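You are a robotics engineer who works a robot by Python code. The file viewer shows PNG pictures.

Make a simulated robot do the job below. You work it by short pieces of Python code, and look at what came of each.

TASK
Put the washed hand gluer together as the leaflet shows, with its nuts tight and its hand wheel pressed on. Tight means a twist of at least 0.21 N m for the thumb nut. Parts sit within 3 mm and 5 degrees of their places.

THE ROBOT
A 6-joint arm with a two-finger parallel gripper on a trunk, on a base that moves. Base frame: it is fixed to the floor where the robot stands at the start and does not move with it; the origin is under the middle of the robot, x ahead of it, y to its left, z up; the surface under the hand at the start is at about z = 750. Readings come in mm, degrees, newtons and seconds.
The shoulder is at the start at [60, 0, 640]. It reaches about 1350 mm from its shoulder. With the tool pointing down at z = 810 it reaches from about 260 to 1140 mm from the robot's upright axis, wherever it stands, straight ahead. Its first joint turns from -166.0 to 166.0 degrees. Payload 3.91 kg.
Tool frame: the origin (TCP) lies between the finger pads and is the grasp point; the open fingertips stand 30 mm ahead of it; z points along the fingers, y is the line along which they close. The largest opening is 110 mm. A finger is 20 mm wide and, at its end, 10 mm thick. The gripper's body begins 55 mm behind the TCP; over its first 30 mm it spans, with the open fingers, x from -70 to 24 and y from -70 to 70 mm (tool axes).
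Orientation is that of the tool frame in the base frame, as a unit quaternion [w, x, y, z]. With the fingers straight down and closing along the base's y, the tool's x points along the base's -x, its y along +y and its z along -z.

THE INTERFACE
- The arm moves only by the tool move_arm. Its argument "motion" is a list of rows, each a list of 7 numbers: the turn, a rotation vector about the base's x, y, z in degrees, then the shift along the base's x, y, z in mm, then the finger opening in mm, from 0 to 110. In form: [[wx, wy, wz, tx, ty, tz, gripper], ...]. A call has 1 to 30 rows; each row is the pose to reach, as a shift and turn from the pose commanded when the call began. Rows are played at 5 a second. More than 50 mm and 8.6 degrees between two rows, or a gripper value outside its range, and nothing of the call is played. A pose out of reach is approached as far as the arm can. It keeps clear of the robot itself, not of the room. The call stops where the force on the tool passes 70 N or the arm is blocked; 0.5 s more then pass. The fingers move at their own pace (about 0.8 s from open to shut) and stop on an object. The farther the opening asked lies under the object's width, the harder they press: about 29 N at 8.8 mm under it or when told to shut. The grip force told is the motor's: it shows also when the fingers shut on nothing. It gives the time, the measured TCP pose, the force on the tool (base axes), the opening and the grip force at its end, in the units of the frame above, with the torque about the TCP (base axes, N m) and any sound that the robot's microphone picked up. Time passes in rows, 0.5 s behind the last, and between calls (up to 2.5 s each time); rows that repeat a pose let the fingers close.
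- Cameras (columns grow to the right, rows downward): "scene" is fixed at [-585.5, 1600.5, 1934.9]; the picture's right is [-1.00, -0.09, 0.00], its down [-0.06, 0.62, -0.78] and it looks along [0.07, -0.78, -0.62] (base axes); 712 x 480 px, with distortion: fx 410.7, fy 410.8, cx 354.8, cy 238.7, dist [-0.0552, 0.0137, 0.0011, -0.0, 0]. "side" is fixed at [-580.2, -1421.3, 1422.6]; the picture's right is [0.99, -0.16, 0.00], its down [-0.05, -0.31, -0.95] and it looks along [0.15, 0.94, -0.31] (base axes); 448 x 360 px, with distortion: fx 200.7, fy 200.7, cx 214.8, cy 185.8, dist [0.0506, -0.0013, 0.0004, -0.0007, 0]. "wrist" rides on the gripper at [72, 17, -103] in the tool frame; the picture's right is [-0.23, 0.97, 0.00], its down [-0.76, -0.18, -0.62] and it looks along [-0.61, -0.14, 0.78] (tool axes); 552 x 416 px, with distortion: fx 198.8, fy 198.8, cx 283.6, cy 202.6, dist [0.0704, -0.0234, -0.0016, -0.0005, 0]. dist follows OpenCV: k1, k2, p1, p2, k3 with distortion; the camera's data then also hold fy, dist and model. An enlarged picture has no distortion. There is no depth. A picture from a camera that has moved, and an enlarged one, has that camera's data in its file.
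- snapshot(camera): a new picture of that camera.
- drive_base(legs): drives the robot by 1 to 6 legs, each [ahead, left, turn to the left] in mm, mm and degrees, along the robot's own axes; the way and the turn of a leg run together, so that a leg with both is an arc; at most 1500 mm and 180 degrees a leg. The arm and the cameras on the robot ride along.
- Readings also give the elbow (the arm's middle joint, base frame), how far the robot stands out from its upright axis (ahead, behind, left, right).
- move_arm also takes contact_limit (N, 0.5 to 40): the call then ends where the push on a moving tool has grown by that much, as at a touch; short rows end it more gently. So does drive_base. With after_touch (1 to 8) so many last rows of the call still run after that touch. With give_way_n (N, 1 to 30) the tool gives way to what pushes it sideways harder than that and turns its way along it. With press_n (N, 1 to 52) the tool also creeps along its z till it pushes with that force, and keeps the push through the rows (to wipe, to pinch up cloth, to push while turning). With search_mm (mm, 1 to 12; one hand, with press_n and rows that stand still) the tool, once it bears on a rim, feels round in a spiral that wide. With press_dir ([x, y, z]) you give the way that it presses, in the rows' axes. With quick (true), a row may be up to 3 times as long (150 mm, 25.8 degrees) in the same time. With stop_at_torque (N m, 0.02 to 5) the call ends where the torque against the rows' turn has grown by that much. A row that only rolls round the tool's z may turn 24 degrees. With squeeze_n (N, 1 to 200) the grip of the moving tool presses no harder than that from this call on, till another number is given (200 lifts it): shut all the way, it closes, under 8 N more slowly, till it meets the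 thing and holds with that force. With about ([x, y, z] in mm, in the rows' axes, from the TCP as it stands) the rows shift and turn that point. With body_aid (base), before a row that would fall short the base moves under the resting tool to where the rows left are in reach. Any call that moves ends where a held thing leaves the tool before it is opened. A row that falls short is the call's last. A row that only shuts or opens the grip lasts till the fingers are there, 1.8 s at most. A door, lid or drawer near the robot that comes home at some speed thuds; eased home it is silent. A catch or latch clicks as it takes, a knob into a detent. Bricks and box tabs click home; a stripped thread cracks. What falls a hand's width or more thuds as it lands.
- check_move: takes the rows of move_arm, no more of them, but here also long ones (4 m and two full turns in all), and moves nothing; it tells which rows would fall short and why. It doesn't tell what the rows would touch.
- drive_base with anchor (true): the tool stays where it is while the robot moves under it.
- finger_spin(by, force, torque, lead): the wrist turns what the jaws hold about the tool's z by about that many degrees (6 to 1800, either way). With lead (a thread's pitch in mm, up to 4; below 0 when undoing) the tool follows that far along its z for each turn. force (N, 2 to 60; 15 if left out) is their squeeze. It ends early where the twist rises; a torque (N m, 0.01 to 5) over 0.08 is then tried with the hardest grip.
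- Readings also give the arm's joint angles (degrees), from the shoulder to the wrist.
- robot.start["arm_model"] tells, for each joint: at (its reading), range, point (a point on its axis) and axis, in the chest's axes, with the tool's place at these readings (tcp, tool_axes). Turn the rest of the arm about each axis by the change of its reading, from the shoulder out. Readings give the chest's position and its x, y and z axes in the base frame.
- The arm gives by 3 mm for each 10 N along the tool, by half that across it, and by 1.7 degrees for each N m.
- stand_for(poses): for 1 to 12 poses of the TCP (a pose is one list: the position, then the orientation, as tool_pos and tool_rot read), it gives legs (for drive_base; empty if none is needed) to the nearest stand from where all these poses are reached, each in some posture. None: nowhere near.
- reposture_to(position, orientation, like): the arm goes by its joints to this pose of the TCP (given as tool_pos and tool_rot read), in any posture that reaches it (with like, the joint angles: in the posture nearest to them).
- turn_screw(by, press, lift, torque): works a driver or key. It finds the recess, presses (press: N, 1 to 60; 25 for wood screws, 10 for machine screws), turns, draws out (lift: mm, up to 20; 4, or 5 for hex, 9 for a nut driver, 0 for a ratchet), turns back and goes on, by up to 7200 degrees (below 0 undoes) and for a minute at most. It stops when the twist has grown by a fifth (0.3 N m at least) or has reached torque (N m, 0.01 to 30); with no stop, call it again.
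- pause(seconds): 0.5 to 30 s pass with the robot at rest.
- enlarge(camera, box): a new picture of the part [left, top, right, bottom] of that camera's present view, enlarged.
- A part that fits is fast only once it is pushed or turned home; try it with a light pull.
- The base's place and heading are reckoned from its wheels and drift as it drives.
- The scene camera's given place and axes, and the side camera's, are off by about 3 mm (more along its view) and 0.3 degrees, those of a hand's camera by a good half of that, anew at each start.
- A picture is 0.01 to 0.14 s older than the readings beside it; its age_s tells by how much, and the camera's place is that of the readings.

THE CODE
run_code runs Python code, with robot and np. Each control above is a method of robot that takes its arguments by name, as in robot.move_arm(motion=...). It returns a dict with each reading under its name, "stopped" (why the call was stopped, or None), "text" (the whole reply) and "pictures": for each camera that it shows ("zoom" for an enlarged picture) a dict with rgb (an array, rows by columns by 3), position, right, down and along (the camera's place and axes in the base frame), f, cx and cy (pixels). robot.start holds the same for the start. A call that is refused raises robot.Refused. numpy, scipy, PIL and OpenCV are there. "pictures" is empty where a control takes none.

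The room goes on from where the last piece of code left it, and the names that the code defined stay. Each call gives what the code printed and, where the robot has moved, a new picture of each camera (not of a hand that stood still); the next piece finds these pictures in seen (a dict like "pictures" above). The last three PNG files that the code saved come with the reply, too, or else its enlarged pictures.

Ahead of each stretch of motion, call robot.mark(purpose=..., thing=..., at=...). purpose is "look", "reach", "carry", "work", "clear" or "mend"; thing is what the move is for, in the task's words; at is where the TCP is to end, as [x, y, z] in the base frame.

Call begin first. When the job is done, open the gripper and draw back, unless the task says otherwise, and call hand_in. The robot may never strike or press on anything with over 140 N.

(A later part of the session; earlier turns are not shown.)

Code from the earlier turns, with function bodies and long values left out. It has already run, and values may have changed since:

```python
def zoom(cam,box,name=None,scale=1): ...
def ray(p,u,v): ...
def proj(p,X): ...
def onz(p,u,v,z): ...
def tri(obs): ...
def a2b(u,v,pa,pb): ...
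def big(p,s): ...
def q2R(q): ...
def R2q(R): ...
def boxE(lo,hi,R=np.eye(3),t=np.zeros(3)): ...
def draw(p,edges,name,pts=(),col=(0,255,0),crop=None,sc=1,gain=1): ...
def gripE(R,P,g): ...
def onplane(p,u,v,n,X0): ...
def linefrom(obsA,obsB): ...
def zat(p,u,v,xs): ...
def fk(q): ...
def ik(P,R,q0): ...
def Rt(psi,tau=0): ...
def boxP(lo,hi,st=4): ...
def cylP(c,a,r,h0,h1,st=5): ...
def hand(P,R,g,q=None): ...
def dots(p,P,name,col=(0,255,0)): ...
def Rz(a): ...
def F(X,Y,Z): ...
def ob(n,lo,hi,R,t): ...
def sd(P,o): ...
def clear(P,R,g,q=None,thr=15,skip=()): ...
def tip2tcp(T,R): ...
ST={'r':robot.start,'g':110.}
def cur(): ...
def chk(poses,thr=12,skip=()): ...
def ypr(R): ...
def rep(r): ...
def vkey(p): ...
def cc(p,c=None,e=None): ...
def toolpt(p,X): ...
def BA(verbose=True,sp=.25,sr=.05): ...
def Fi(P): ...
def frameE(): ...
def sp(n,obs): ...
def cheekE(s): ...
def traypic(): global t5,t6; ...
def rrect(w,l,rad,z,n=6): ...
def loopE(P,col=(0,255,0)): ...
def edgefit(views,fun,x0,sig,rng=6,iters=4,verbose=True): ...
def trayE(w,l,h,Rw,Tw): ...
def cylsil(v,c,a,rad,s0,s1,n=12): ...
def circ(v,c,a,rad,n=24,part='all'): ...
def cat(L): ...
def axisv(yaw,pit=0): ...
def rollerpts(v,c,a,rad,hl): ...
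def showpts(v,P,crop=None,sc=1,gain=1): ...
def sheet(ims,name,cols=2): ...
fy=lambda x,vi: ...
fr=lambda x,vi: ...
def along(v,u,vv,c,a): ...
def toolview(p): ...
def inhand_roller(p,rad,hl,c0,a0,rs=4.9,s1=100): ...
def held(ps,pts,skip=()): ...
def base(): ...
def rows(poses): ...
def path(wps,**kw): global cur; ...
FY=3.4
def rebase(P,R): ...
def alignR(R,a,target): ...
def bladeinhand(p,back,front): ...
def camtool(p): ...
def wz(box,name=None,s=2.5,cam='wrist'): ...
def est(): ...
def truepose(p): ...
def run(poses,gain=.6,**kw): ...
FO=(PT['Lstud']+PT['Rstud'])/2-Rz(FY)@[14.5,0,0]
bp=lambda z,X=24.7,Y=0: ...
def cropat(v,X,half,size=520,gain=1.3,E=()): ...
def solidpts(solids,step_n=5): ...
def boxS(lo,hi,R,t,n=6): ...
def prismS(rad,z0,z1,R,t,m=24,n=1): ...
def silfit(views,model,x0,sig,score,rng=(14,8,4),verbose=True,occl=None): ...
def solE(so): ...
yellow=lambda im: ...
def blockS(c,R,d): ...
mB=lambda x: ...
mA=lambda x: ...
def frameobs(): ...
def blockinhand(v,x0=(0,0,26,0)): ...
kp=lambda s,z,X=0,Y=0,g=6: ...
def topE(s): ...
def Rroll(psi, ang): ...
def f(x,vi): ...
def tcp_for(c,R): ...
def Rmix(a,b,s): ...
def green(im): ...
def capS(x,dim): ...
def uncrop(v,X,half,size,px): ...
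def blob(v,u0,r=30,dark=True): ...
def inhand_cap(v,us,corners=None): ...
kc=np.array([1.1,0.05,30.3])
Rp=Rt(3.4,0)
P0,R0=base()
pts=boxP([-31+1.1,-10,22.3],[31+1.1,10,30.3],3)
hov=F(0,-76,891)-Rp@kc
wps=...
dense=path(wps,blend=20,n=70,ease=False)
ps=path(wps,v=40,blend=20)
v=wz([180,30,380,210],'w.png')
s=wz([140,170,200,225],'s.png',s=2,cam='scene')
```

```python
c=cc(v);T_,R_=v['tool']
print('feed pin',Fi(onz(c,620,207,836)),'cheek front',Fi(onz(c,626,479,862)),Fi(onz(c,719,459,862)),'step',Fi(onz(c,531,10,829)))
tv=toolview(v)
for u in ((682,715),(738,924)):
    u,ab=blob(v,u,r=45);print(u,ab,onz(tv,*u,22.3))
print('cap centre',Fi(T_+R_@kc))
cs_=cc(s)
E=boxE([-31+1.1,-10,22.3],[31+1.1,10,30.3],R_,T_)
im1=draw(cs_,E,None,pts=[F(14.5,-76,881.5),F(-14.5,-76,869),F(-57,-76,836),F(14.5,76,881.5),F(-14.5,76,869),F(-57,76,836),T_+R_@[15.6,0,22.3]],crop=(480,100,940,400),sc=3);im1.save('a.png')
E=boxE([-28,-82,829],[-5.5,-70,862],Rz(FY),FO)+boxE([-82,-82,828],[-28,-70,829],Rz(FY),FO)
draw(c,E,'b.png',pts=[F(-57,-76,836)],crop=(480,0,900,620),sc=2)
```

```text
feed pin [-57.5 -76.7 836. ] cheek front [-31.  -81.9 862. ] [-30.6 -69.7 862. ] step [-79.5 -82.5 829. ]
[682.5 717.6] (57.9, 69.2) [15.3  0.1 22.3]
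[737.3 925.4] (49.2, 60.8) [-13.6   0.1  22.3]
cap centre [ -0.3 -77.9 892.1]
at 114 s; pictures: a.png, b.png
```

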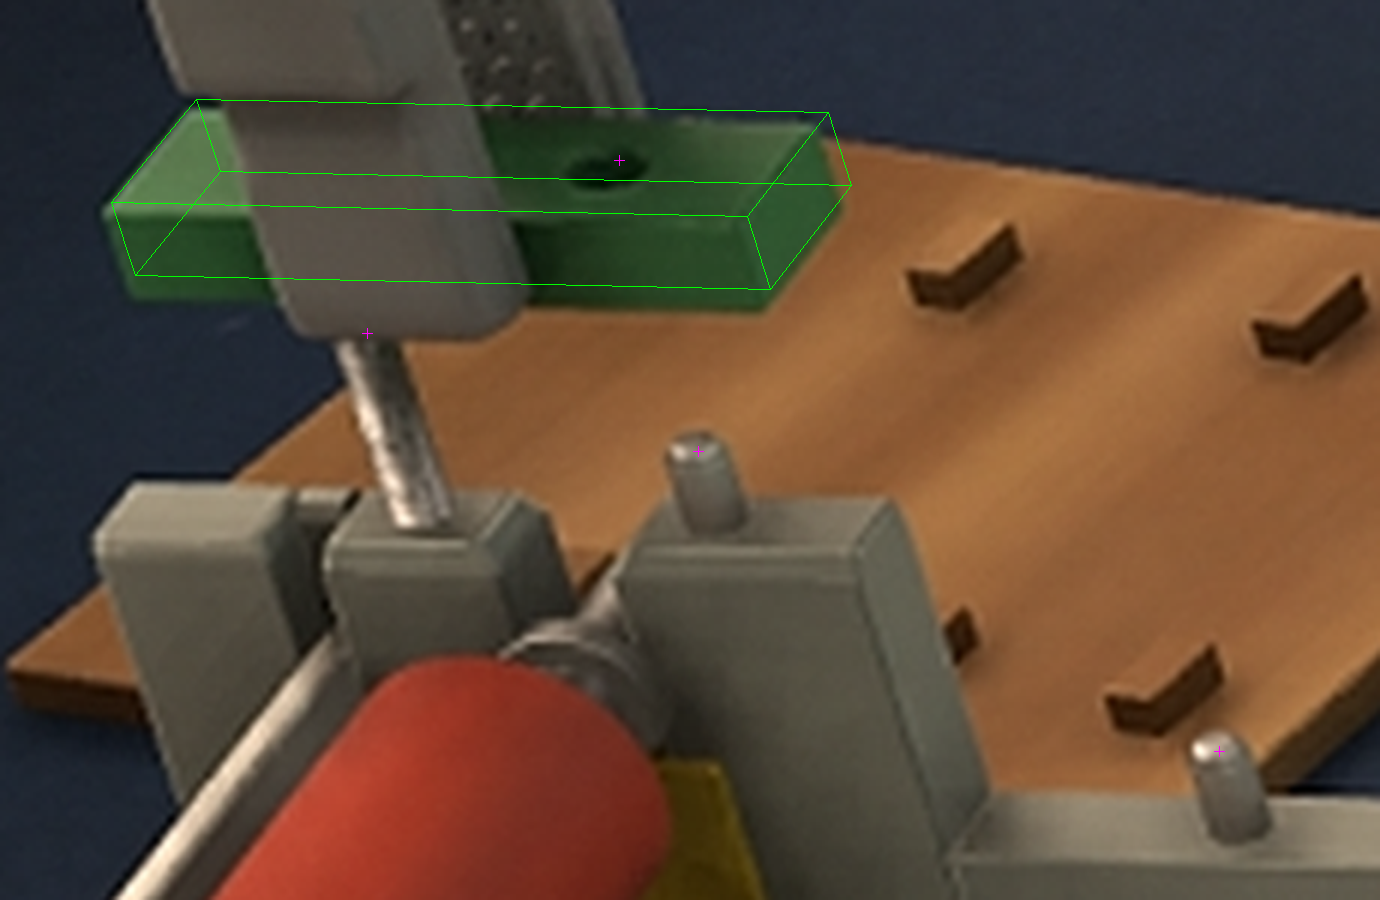

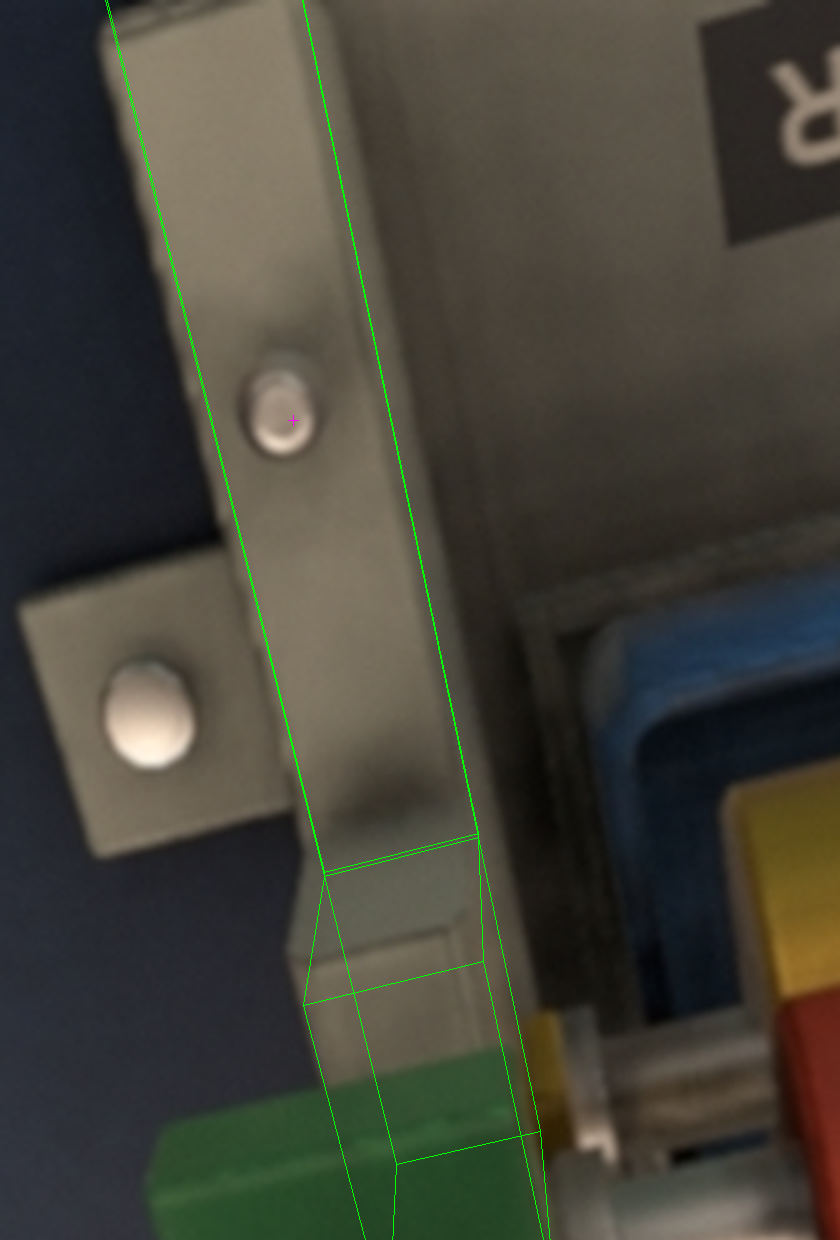

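```python
zs=[887,884,882,880,877,873,870,868,865,862.5,860.5]
ps=[(F(0,-76.2,z)-Rp@kc,Rp,9) for z in zs]
r=run(ps,contact_limit=7)
v=wz([180,30,380,210],'w.png');T_,R_=v['tool'];print('cap centre',Fi(T_+R_@kc))
```

```text
stop: stopped in row 11: the force on the tool changed by as much as was asked; the commanded pose now lies on the row's line, as far along as the tool got | tcp [532.2 -83.4 892.7] tip [532.3 -83.3 862.7] psi,tau,roll [3.44, 0.12, 0.11] F [-0.4, 0.3, 1.2] T [0.03, 0.01, 0.0] gap 18.8 gf 29.6
    joints allow a turn about the tool's z of: [180.0, -160.0] / stopped in row 11: the force on the tool changed by as much as was asked; the commanded pose now lies on the row's line, as far along as the tool got
   est [531.  -83.5 893. ] frame [  1.  -76.4 893. ] [3.45, 0.07, 0.16] err [-0.1 -0.2  2.2]
cap centre [ -0.5 -76.3 862.9]
at 117 s; pictures: scene, wrist, side, w.png
```

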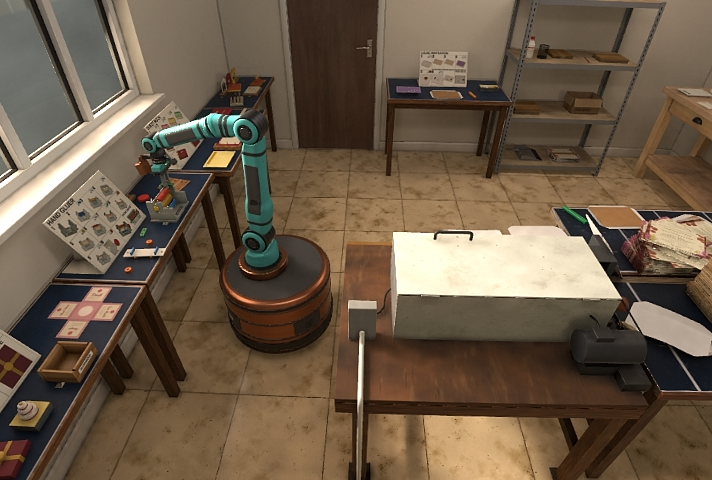

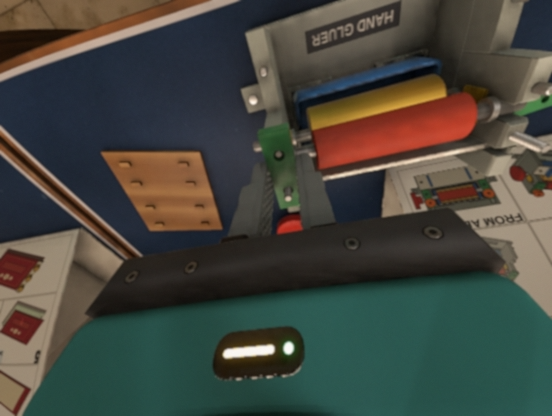

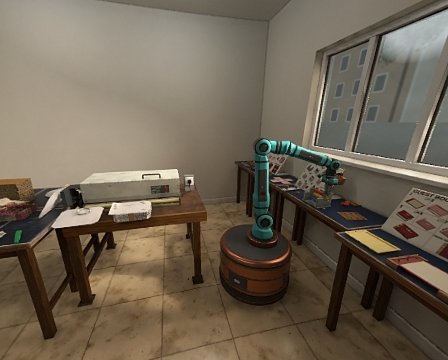

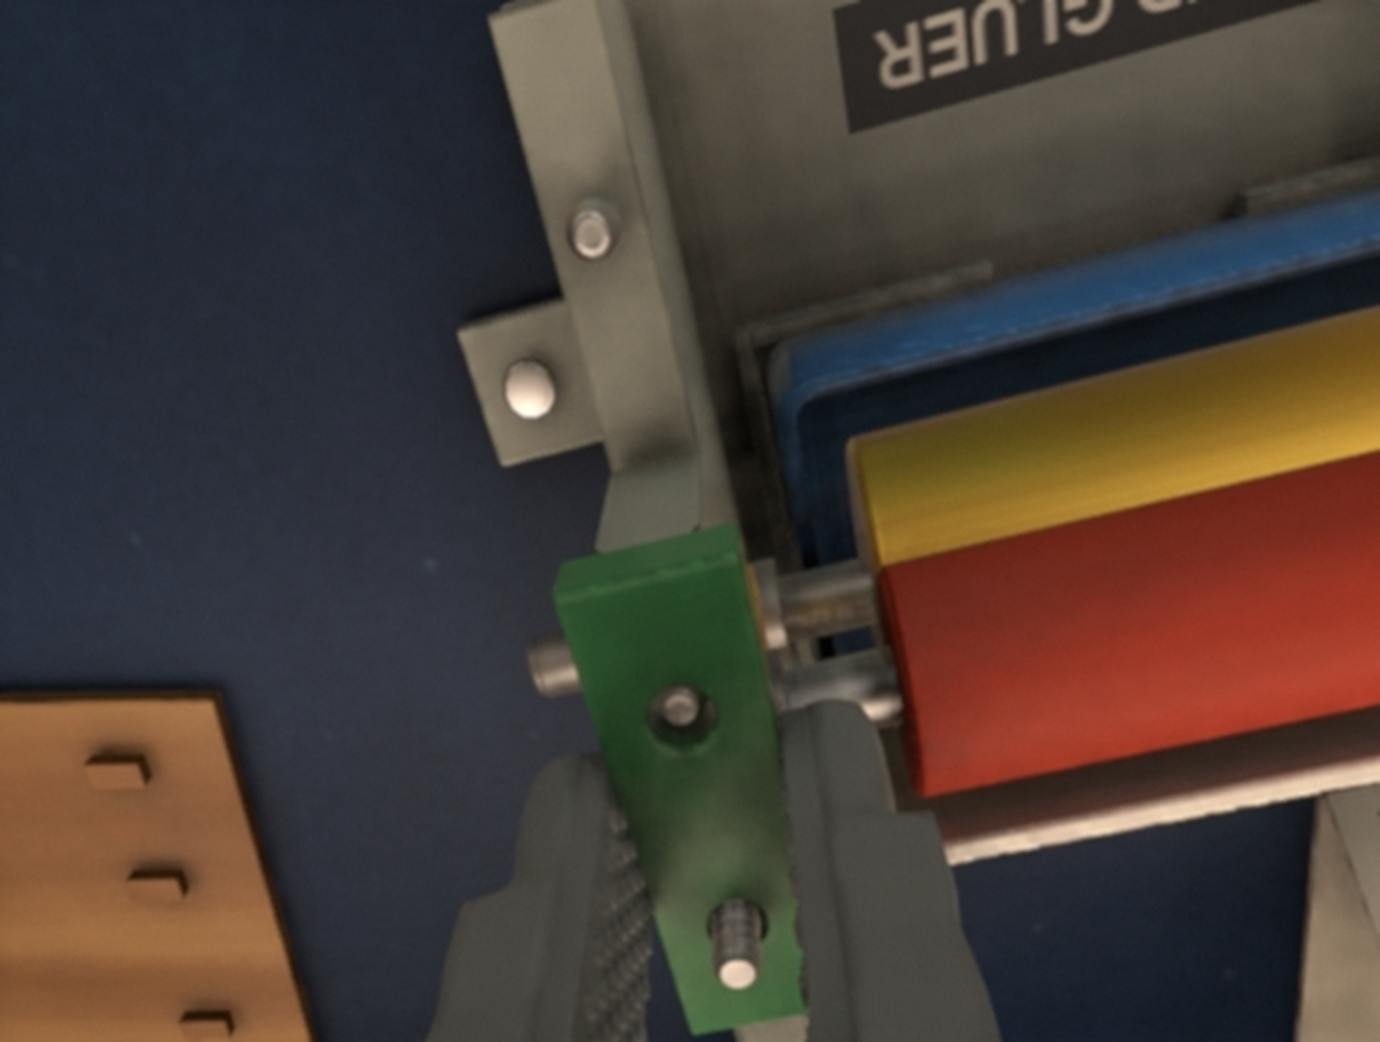

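```python
vcapR=v
ob('capR',[-31,-86,862],[31,-66,871],Rz(FY),FO)
P0,R0=base();Rc1=Rt(103.5,0);c1=np.array([559.0,175.2,0])
ST['g']=36
wps=[(P0+[0,0,42],R0,36),(F(5,70,945),Rmix(R0,Rc1,.6),36),(c1+[0,-5,915],Rc1,36),(c1+[0,0,822],Rc1,36)]
chk(path(wps,blend=20,n=70,ease=False)[4:],thr=25)
print(clear(c1+[0,0,781.5],Rc1,36,q=ik(c1+[0,0,781.5],Rc1,np.array(ST['r']['joint angles'])),thr=30))
```

```text
rows 66 q end [-19.3  -2.4   0.  119.5  -0.   63.  -84.2] near {'fing/studR': (23.4, 0)}
{'body/leaf': 28.6, 'cam/cheekL': 19.0, 'cam/studL': 12.2, 'fing/table': 1.5, 'fing/leaf': 18.8, 'fing/leaffoot': 18.8}
at 117 s; pictures: none, as the robot has not moved
```

```python
robot.mark(purpose="clear",thing="first green cap",at=(P0+[0,0,42]).round(1).tolist())
r=run([(P0,R0,36)])
robot.mark(purpose="reach",thing="second green cap",at=[559,175.2,782])
r=run(path(wps,v=42,blend=20))
v=wz([180,30,380,240],'w.png');vc2=v
```

```text
stop: None | tcp [531.5 -82.2 893.8] tip [531.5 -82.1 863.8] psi,tau,roll [3.44, 0.01, 0.23] F [0.4, -0.2, 0.2] T [0.01, 0.0, 0.01] gap 35.9 gf 0.1
    mean force: [-0.11, 0.19, 0.57] / joints allow a turn about the tool's z of: [180.0, -160.0]
   est [531.7 -82.8 893.1] frame [  1.8 -75.7 893.1] [3.5, -0.05, 0.26] err [0.7 0.7 0.1]
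stop: None | tcp [559.7 175.7 823.3] tip [559.6 175.8 793.3] psi,tau,roll [103.07, 0.18, 0.14] F [-0.5, 0.4, -1.8] T [0.02, -0.02, 0.01] gap 35.9 gf 0.0
    joints allow a turn about the tool's z of: [250.0, -80.0]
   est [558.8 174.9 822.3] frame [ 44.1 179.9 822.3] [103.02, 0.16, 0.09] err [-0.2 -0.3  0.3]
at 121 s; pictures: scene, wrist, side, w.png
```

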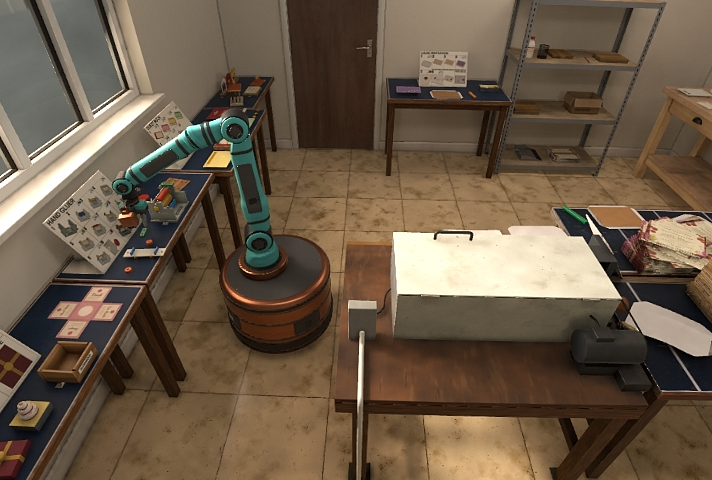

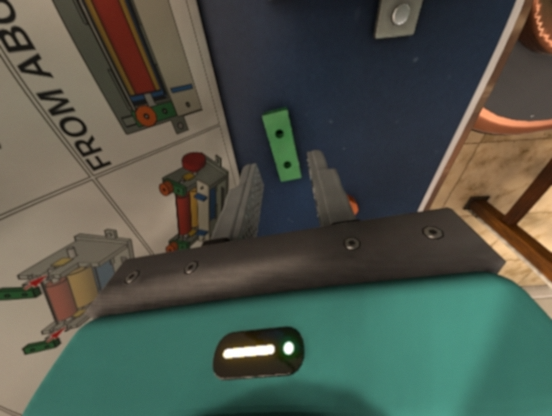

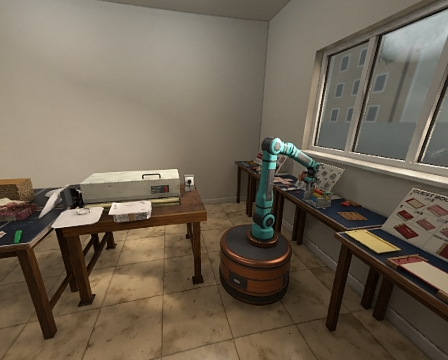

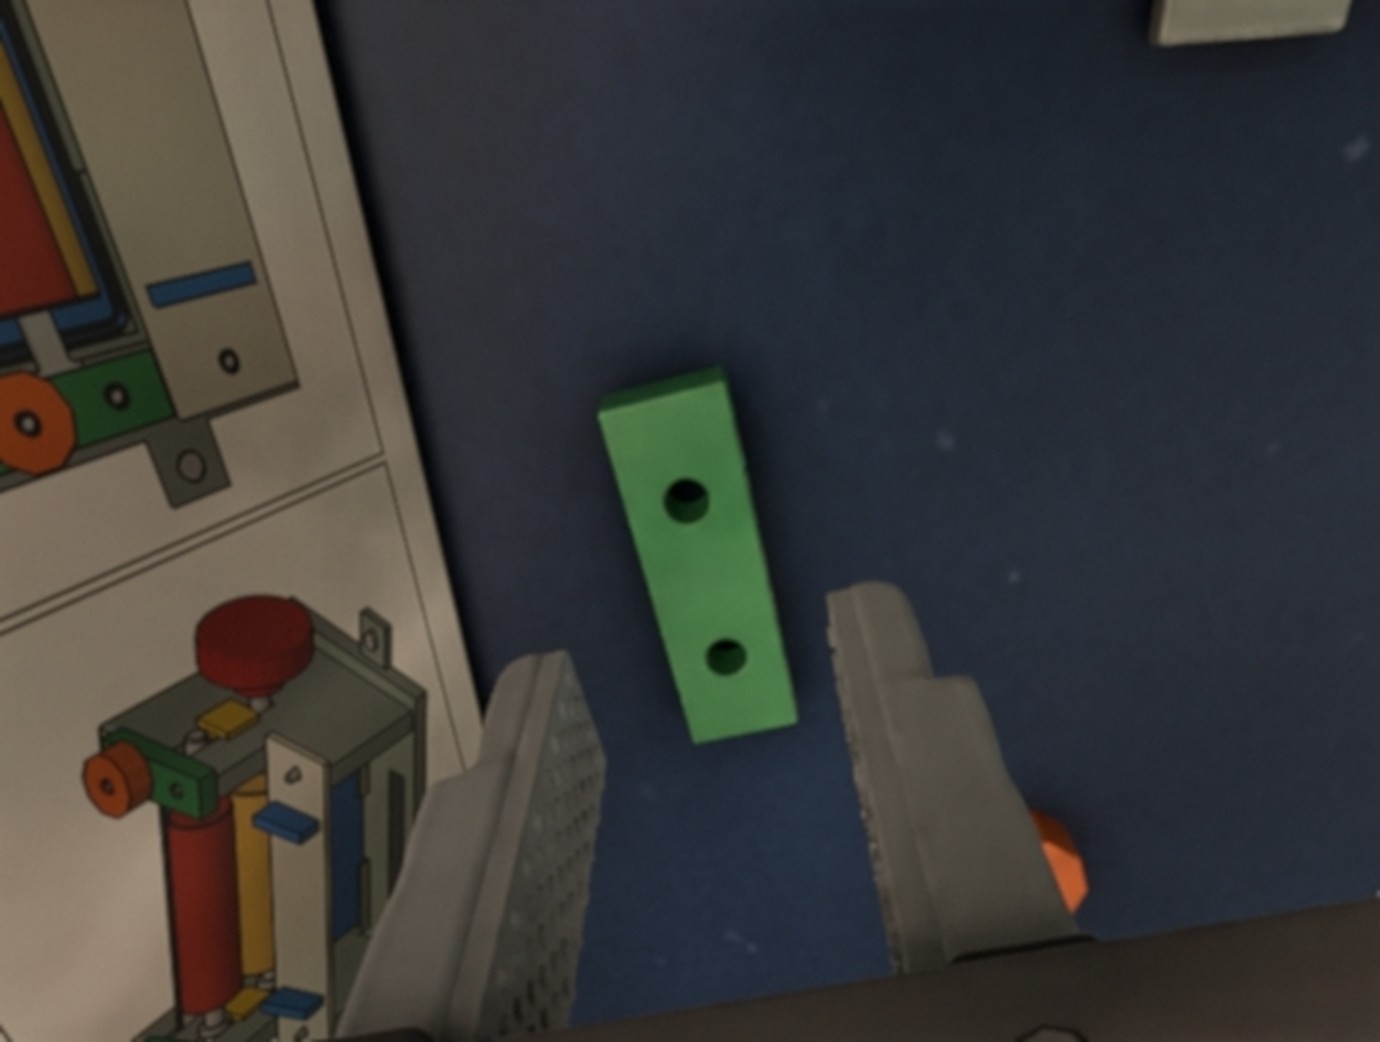

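```python
c=cc(v)
hs=np.array([onz(c,*blob(v,u)[0],758) for u in ((686,500),(726,657))]);d=hs[1]-hs[0];print(hs,hs.mean(0),np.linalg.norm(d),np.degrees(np.arctan2(-d[0],d[1])),v['tool'][0])
lf=wz([60,0,240,140],'a.png')
```

```text
[[562.1 159.9 758. ]
 [555.4 188.2 758. ]] [558.8 174.1 758. ] 29.039385515434297 13.33353306772098 [558.5 174.7 822. ]
at 121 s; pictures: a.png
```

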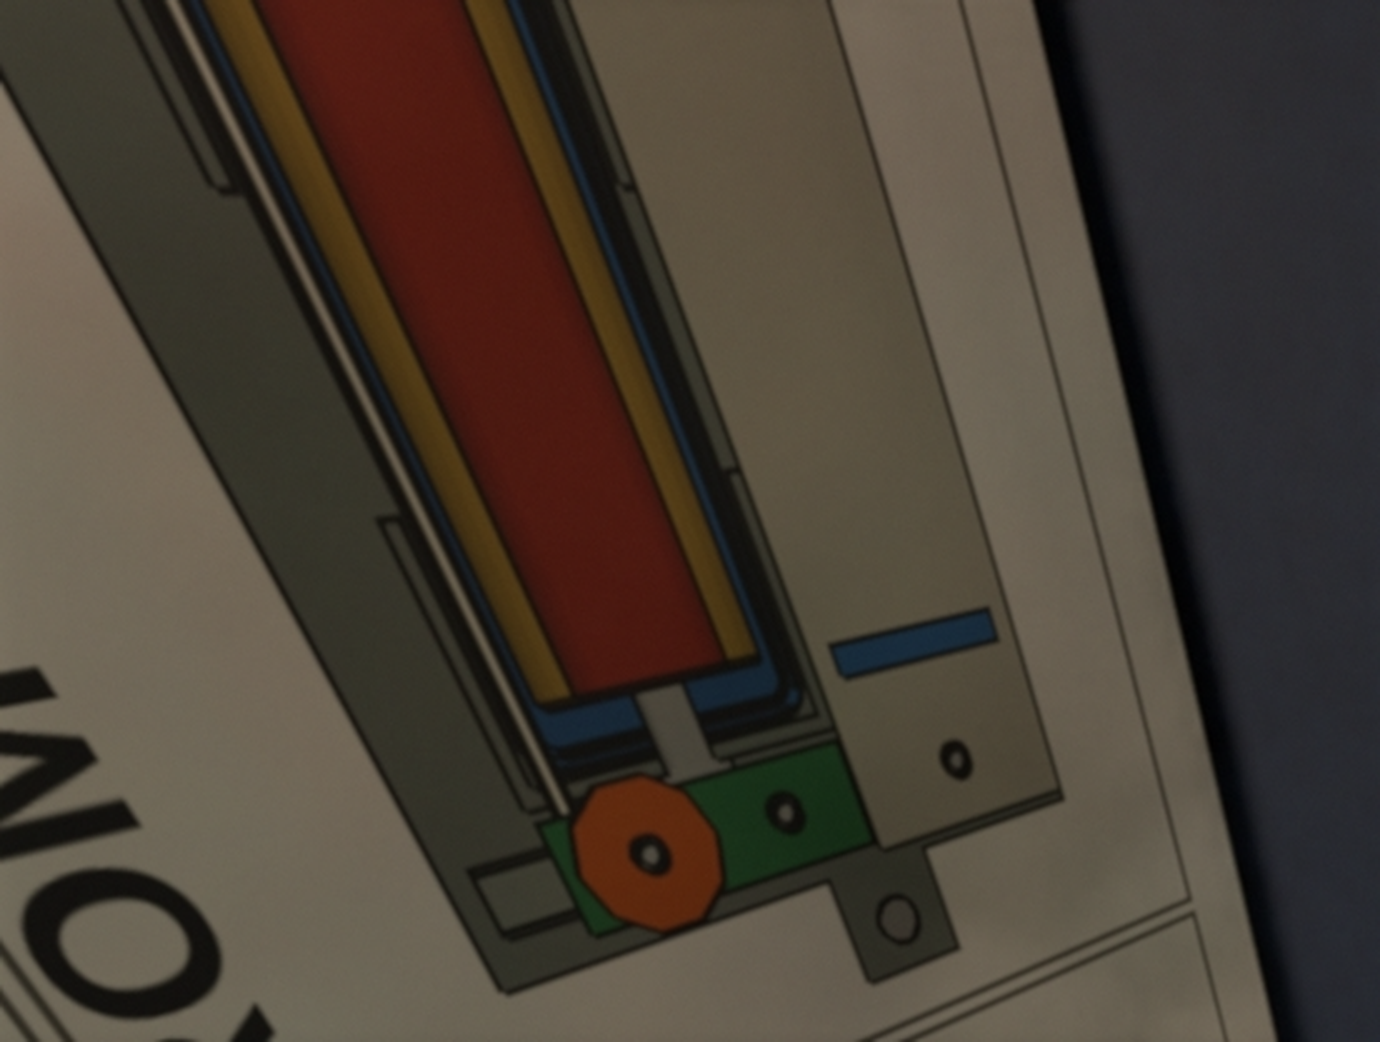

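```python
Rc1=Rt(103.35,0)
ps=path([([558.9,174.3,782.2],Rc1,34)],v=22)
ps+=[(ps[-1][0],Rc1,9)]*2
r=run(ps)
v=wz([210,70,370,210],'w.png')
```

```text
stop: None | tcp [559.9 174.4 781.5] tip [560.  174.5 751.5] psi,tau,roll [103.56, 0.14, -0.18] F [-0.2, 0.1, -0.1] T [0.01, -0.01, 0.01] gap 18.7 gf 26.3
    mean force: [-0.02, 0.26, 0.21] / joints allow a turn about the tool's z of: [250.0, -80.0]
   est [559.  174.5 782. ] frame [ 44.3 179.5 782. ] [103.52, 0.07, -0.19] err [ 0.1  0.2 -0.2]
at 123 s; pictures: scene, wrist, side, w.png
```

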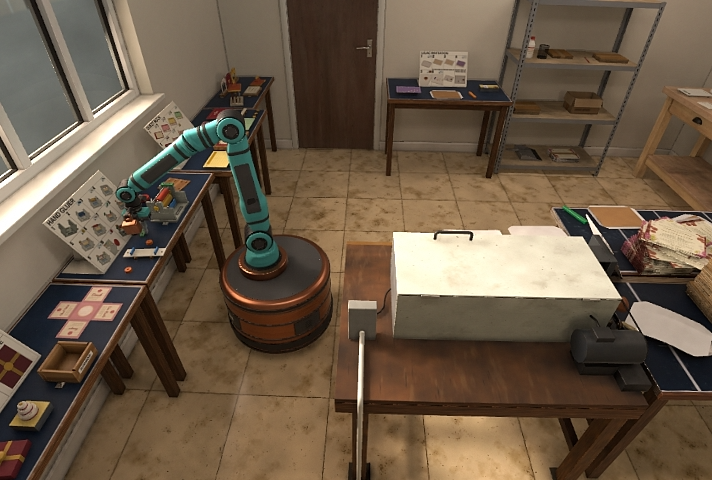

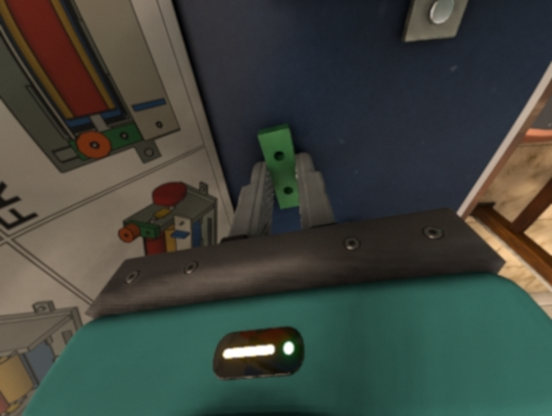

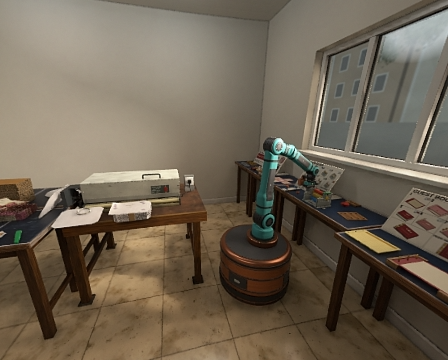

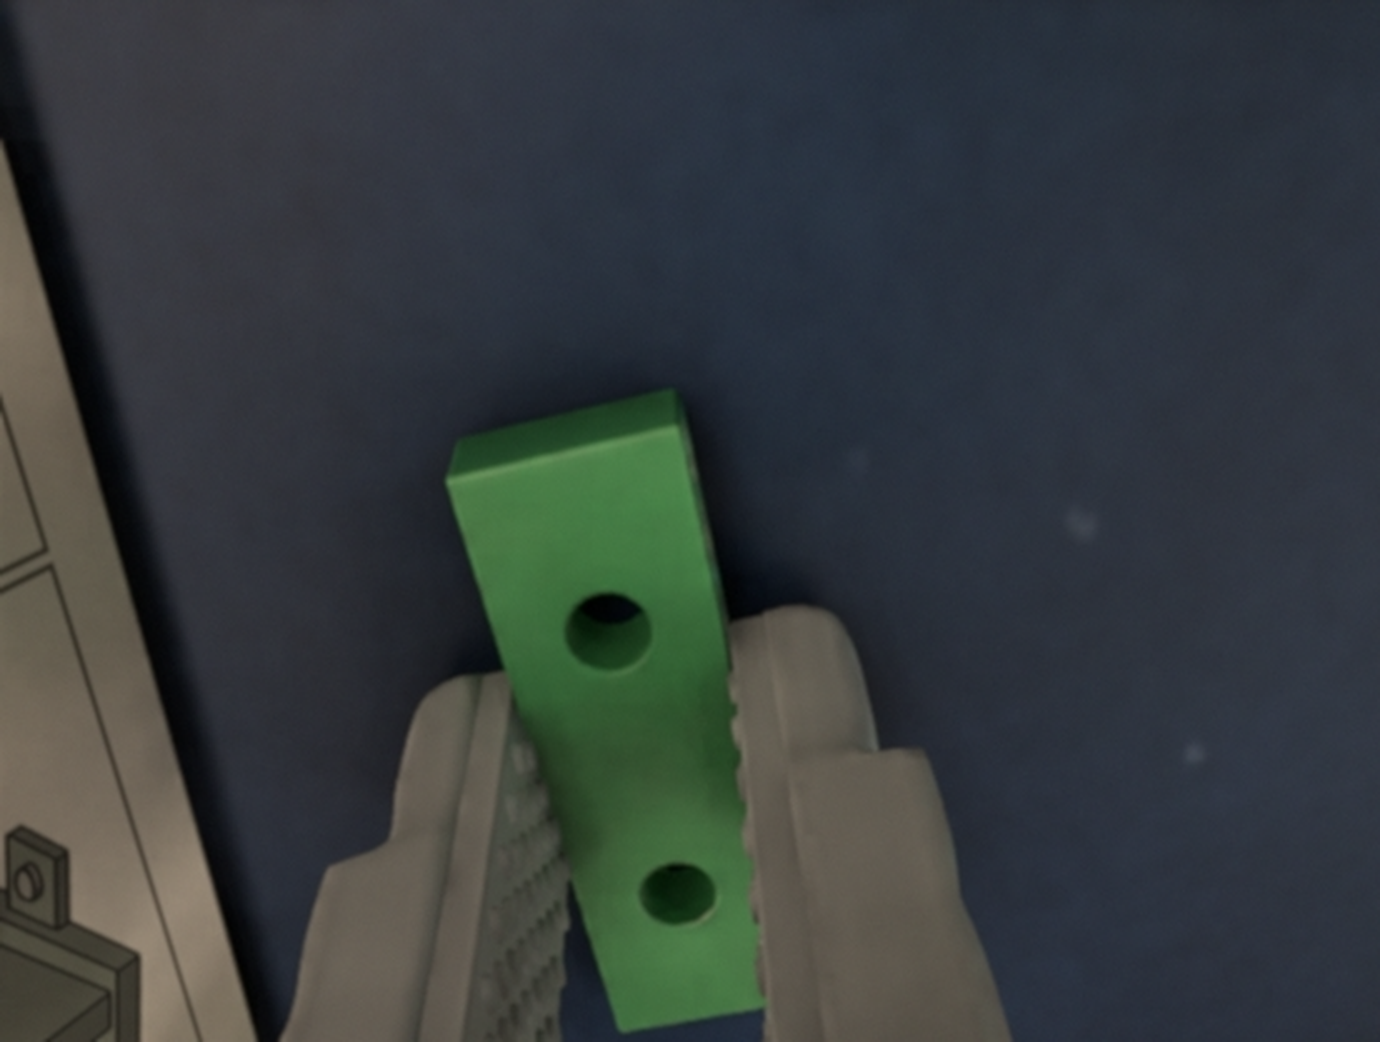

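```python
tv,U=inhand_cap(v,((608,632),(678,893)),((447,482),(682,423),(621,1031)))
kc=np.array([0.4,0.0,31.0])
P0,R0=base();hov=F(0,76,890)-Rp@kc
pts=boxP([-31+.4,-10,23],[31+.4,10,31],3)
wps=[(P0+[0,0,60],R0,9),(P0+[-8,-12,145],Rmix(R0,Rp,.45),9),(hov+[0,8,16],Rmix(R0,Rp,.97),9),(hov,Rp,9)]
dense=path(wps,blend=20,n=70,ease=False);chk([(a,b,20) for a,b,c in dense],thr=20,skip=('table',));held(dense[:-6],pts,skip=('table',))
ps=path(wps,v=40,blend=20);print(len(ps))
```

```text
22 [[15.42, 0.2, 22.0], [-13.32, 0.16, 22.0]] 28.74 [[31.1, -9.5], [31.4, 10.4], [-29.5, -9.4]]
23 [[14.97, 0.07, 23.0], [-14.01, 0.03, 23.0]] 28.98 [[30.8, -9.7], [31.1, 10.3], [-30.3, -9.6]]
24 [[14.52, -0.06, 24.0], [-14.69, -0.1, 24.0]] 29.21 [[30.5, -9.9], [30.8, 10.3], [-31.1, -9.9]]
25 [[14.07, -0.19, 25.0], [-15.37, -0.23, 25.0]] 29.44 [[30.2, -10.1], [30.5, 10.2], [-31.9, -10.1]]
rows 70 q end [ -8.4 -11.4   0.  117.2  -0.   74.2   5. ] near {'cam/studL': (16.2, 0), 'fing/studL': (11.5, 69)}
held near {'studL': (23.6, 63)}
16
at 123 s; pictures: none, as the robot has not moved
```

```python
kc=np.array([0.5,0.05,31.0])
robot.mark(purpose="carry",thing="second green cap",at=(F(0,76,862)-Rp@kc).round(1).tolist())
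r=run(ps)
v=wz([180,30,380,210],'w.png');s=wz([140,170,200,225],None,s=2,cam='scene');vL1=v
c=cc(v);T_,R_=v['tool'];print('cap centre',Fi(T_+R_@kc))
E=boxE([-31+.5,-10,23],[31+.5,10,31],R_,T_)
draw(cc(s),E,'a.png',pts=[F(14.5,76,881.5),F(-14.5,76,869),F(-57,76,836),T_+R_@[15,0,23]],crop=(240,350,760,700),sc=2.5)
```

```text
stop: None | tcp [521.5  68.  922.3] tip [521.4  67.9 892.3] psi,tau,roll [3.67, -0.23, -0.11] F [0.1, -0.4, 0.5] T [0.01, 0.01, -0.01] gap 18.7 gf 26.6
    joints allow a turn about the tool's z of: [160.0, -170.0]
   est [521.7  69.3 921.1] frame [  0.7  76.7 921.1] [3.57, -0.28, -0.15] err [0.3 0.7 0.1]
cap centre [  0.2  77.  889.7]
at 127 s; pictures: scene, wrist, side, w.png, a.png
```

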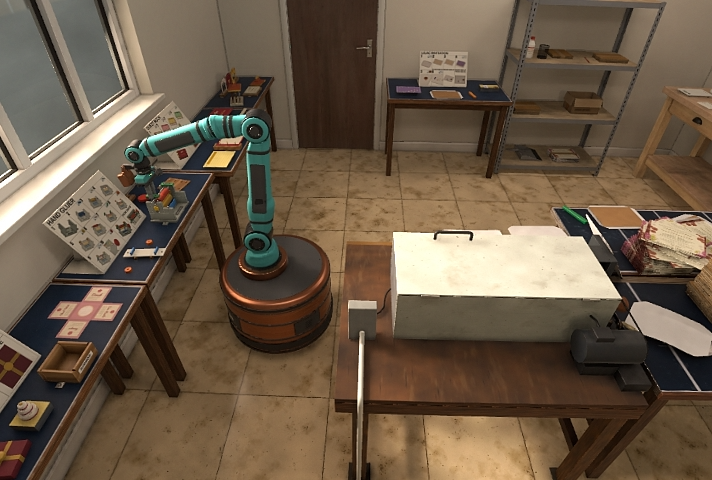

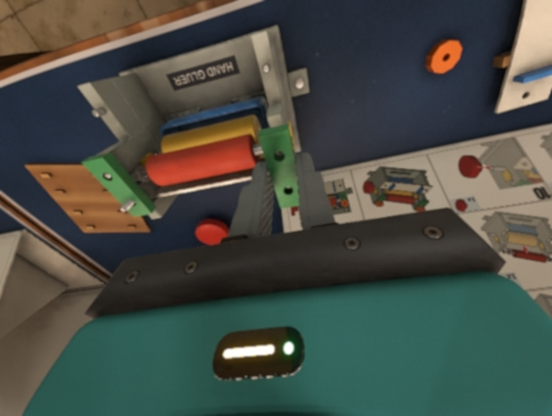

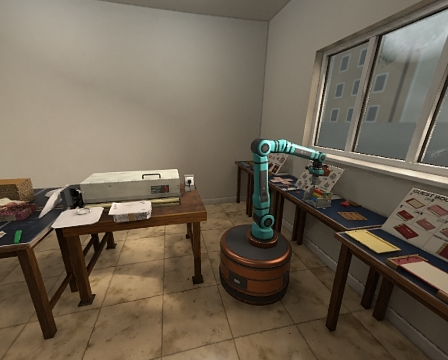

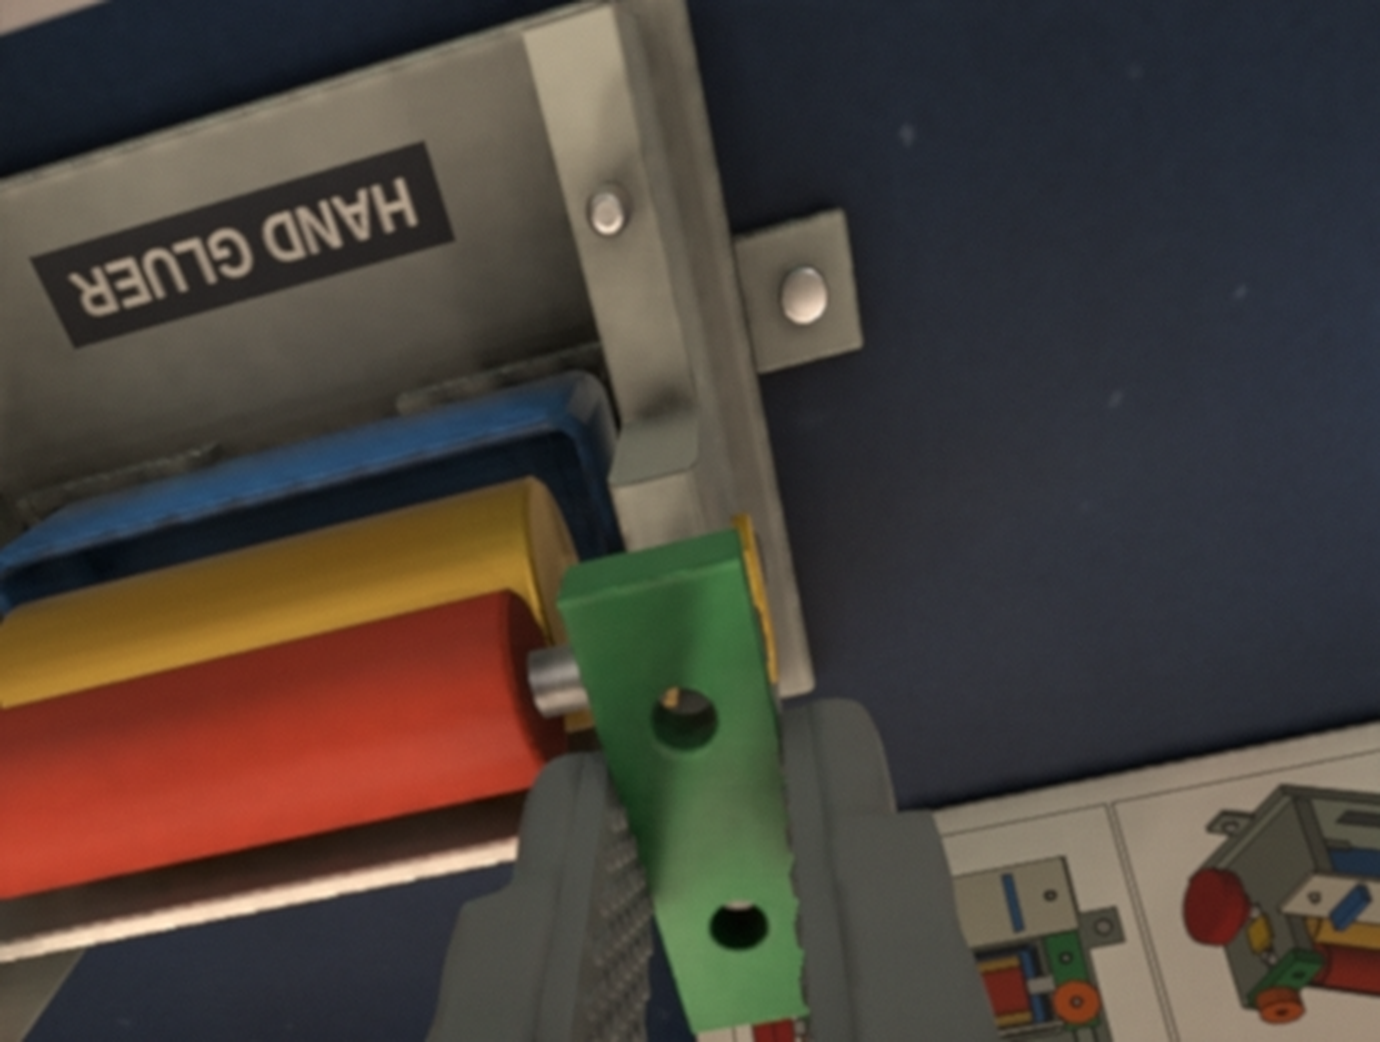

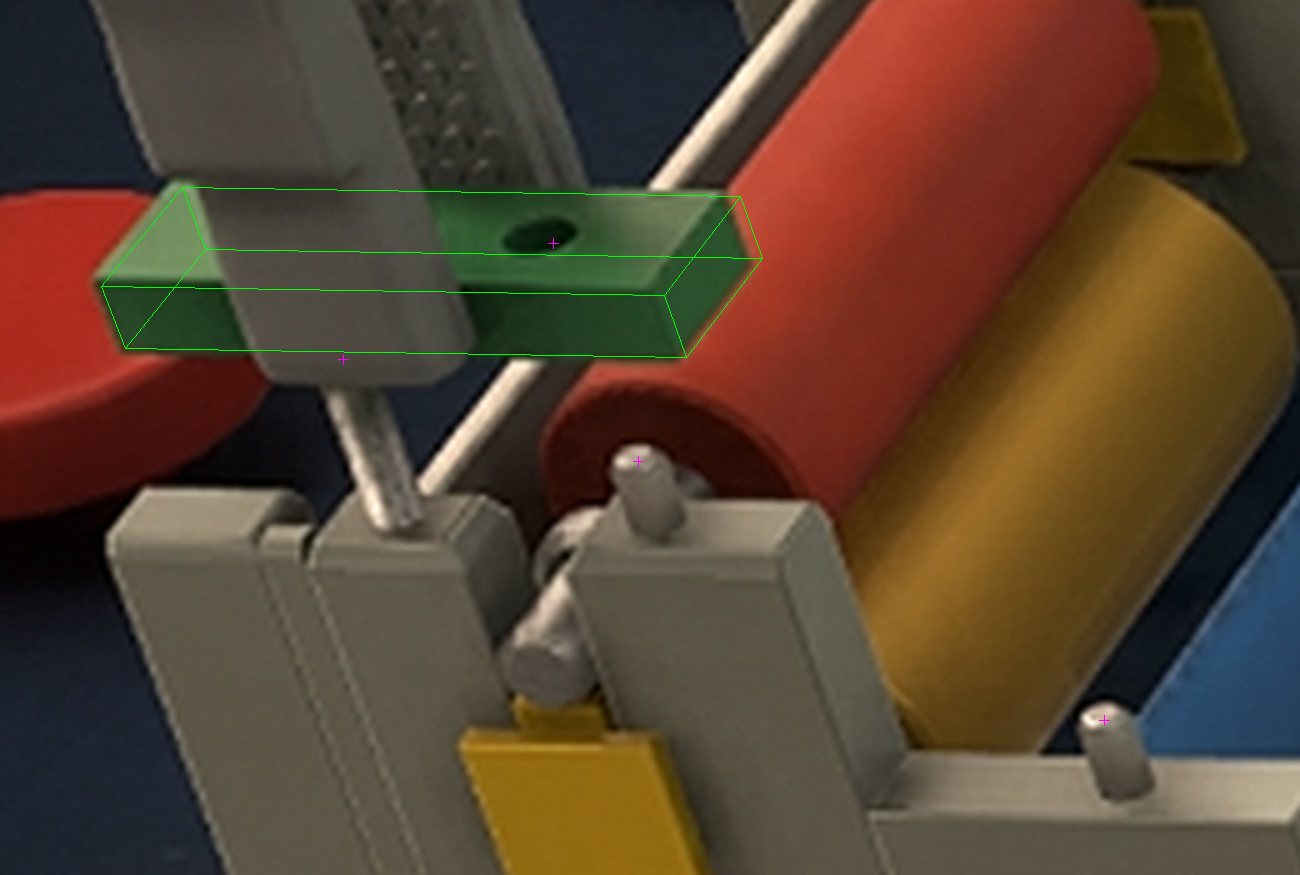

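```python
print('feed pin',Fi(onz(c,606.5,214.5,836)),'cheek front',Fi(onz(c,609,487,862)),Fi(onz(c,700,468,862)))
n1a=wz([400,0,552,115],'a.png')
s4=wz([115,232,175,280],'b.png',s=2.2,cam='scene')
```

```text
feed pin [-57.7  76.  836. ] cheek front [-31.2  70.6 862. ] [-30.8  82.5 862. ]
at 127 s; pictures: a.png, b.png
```

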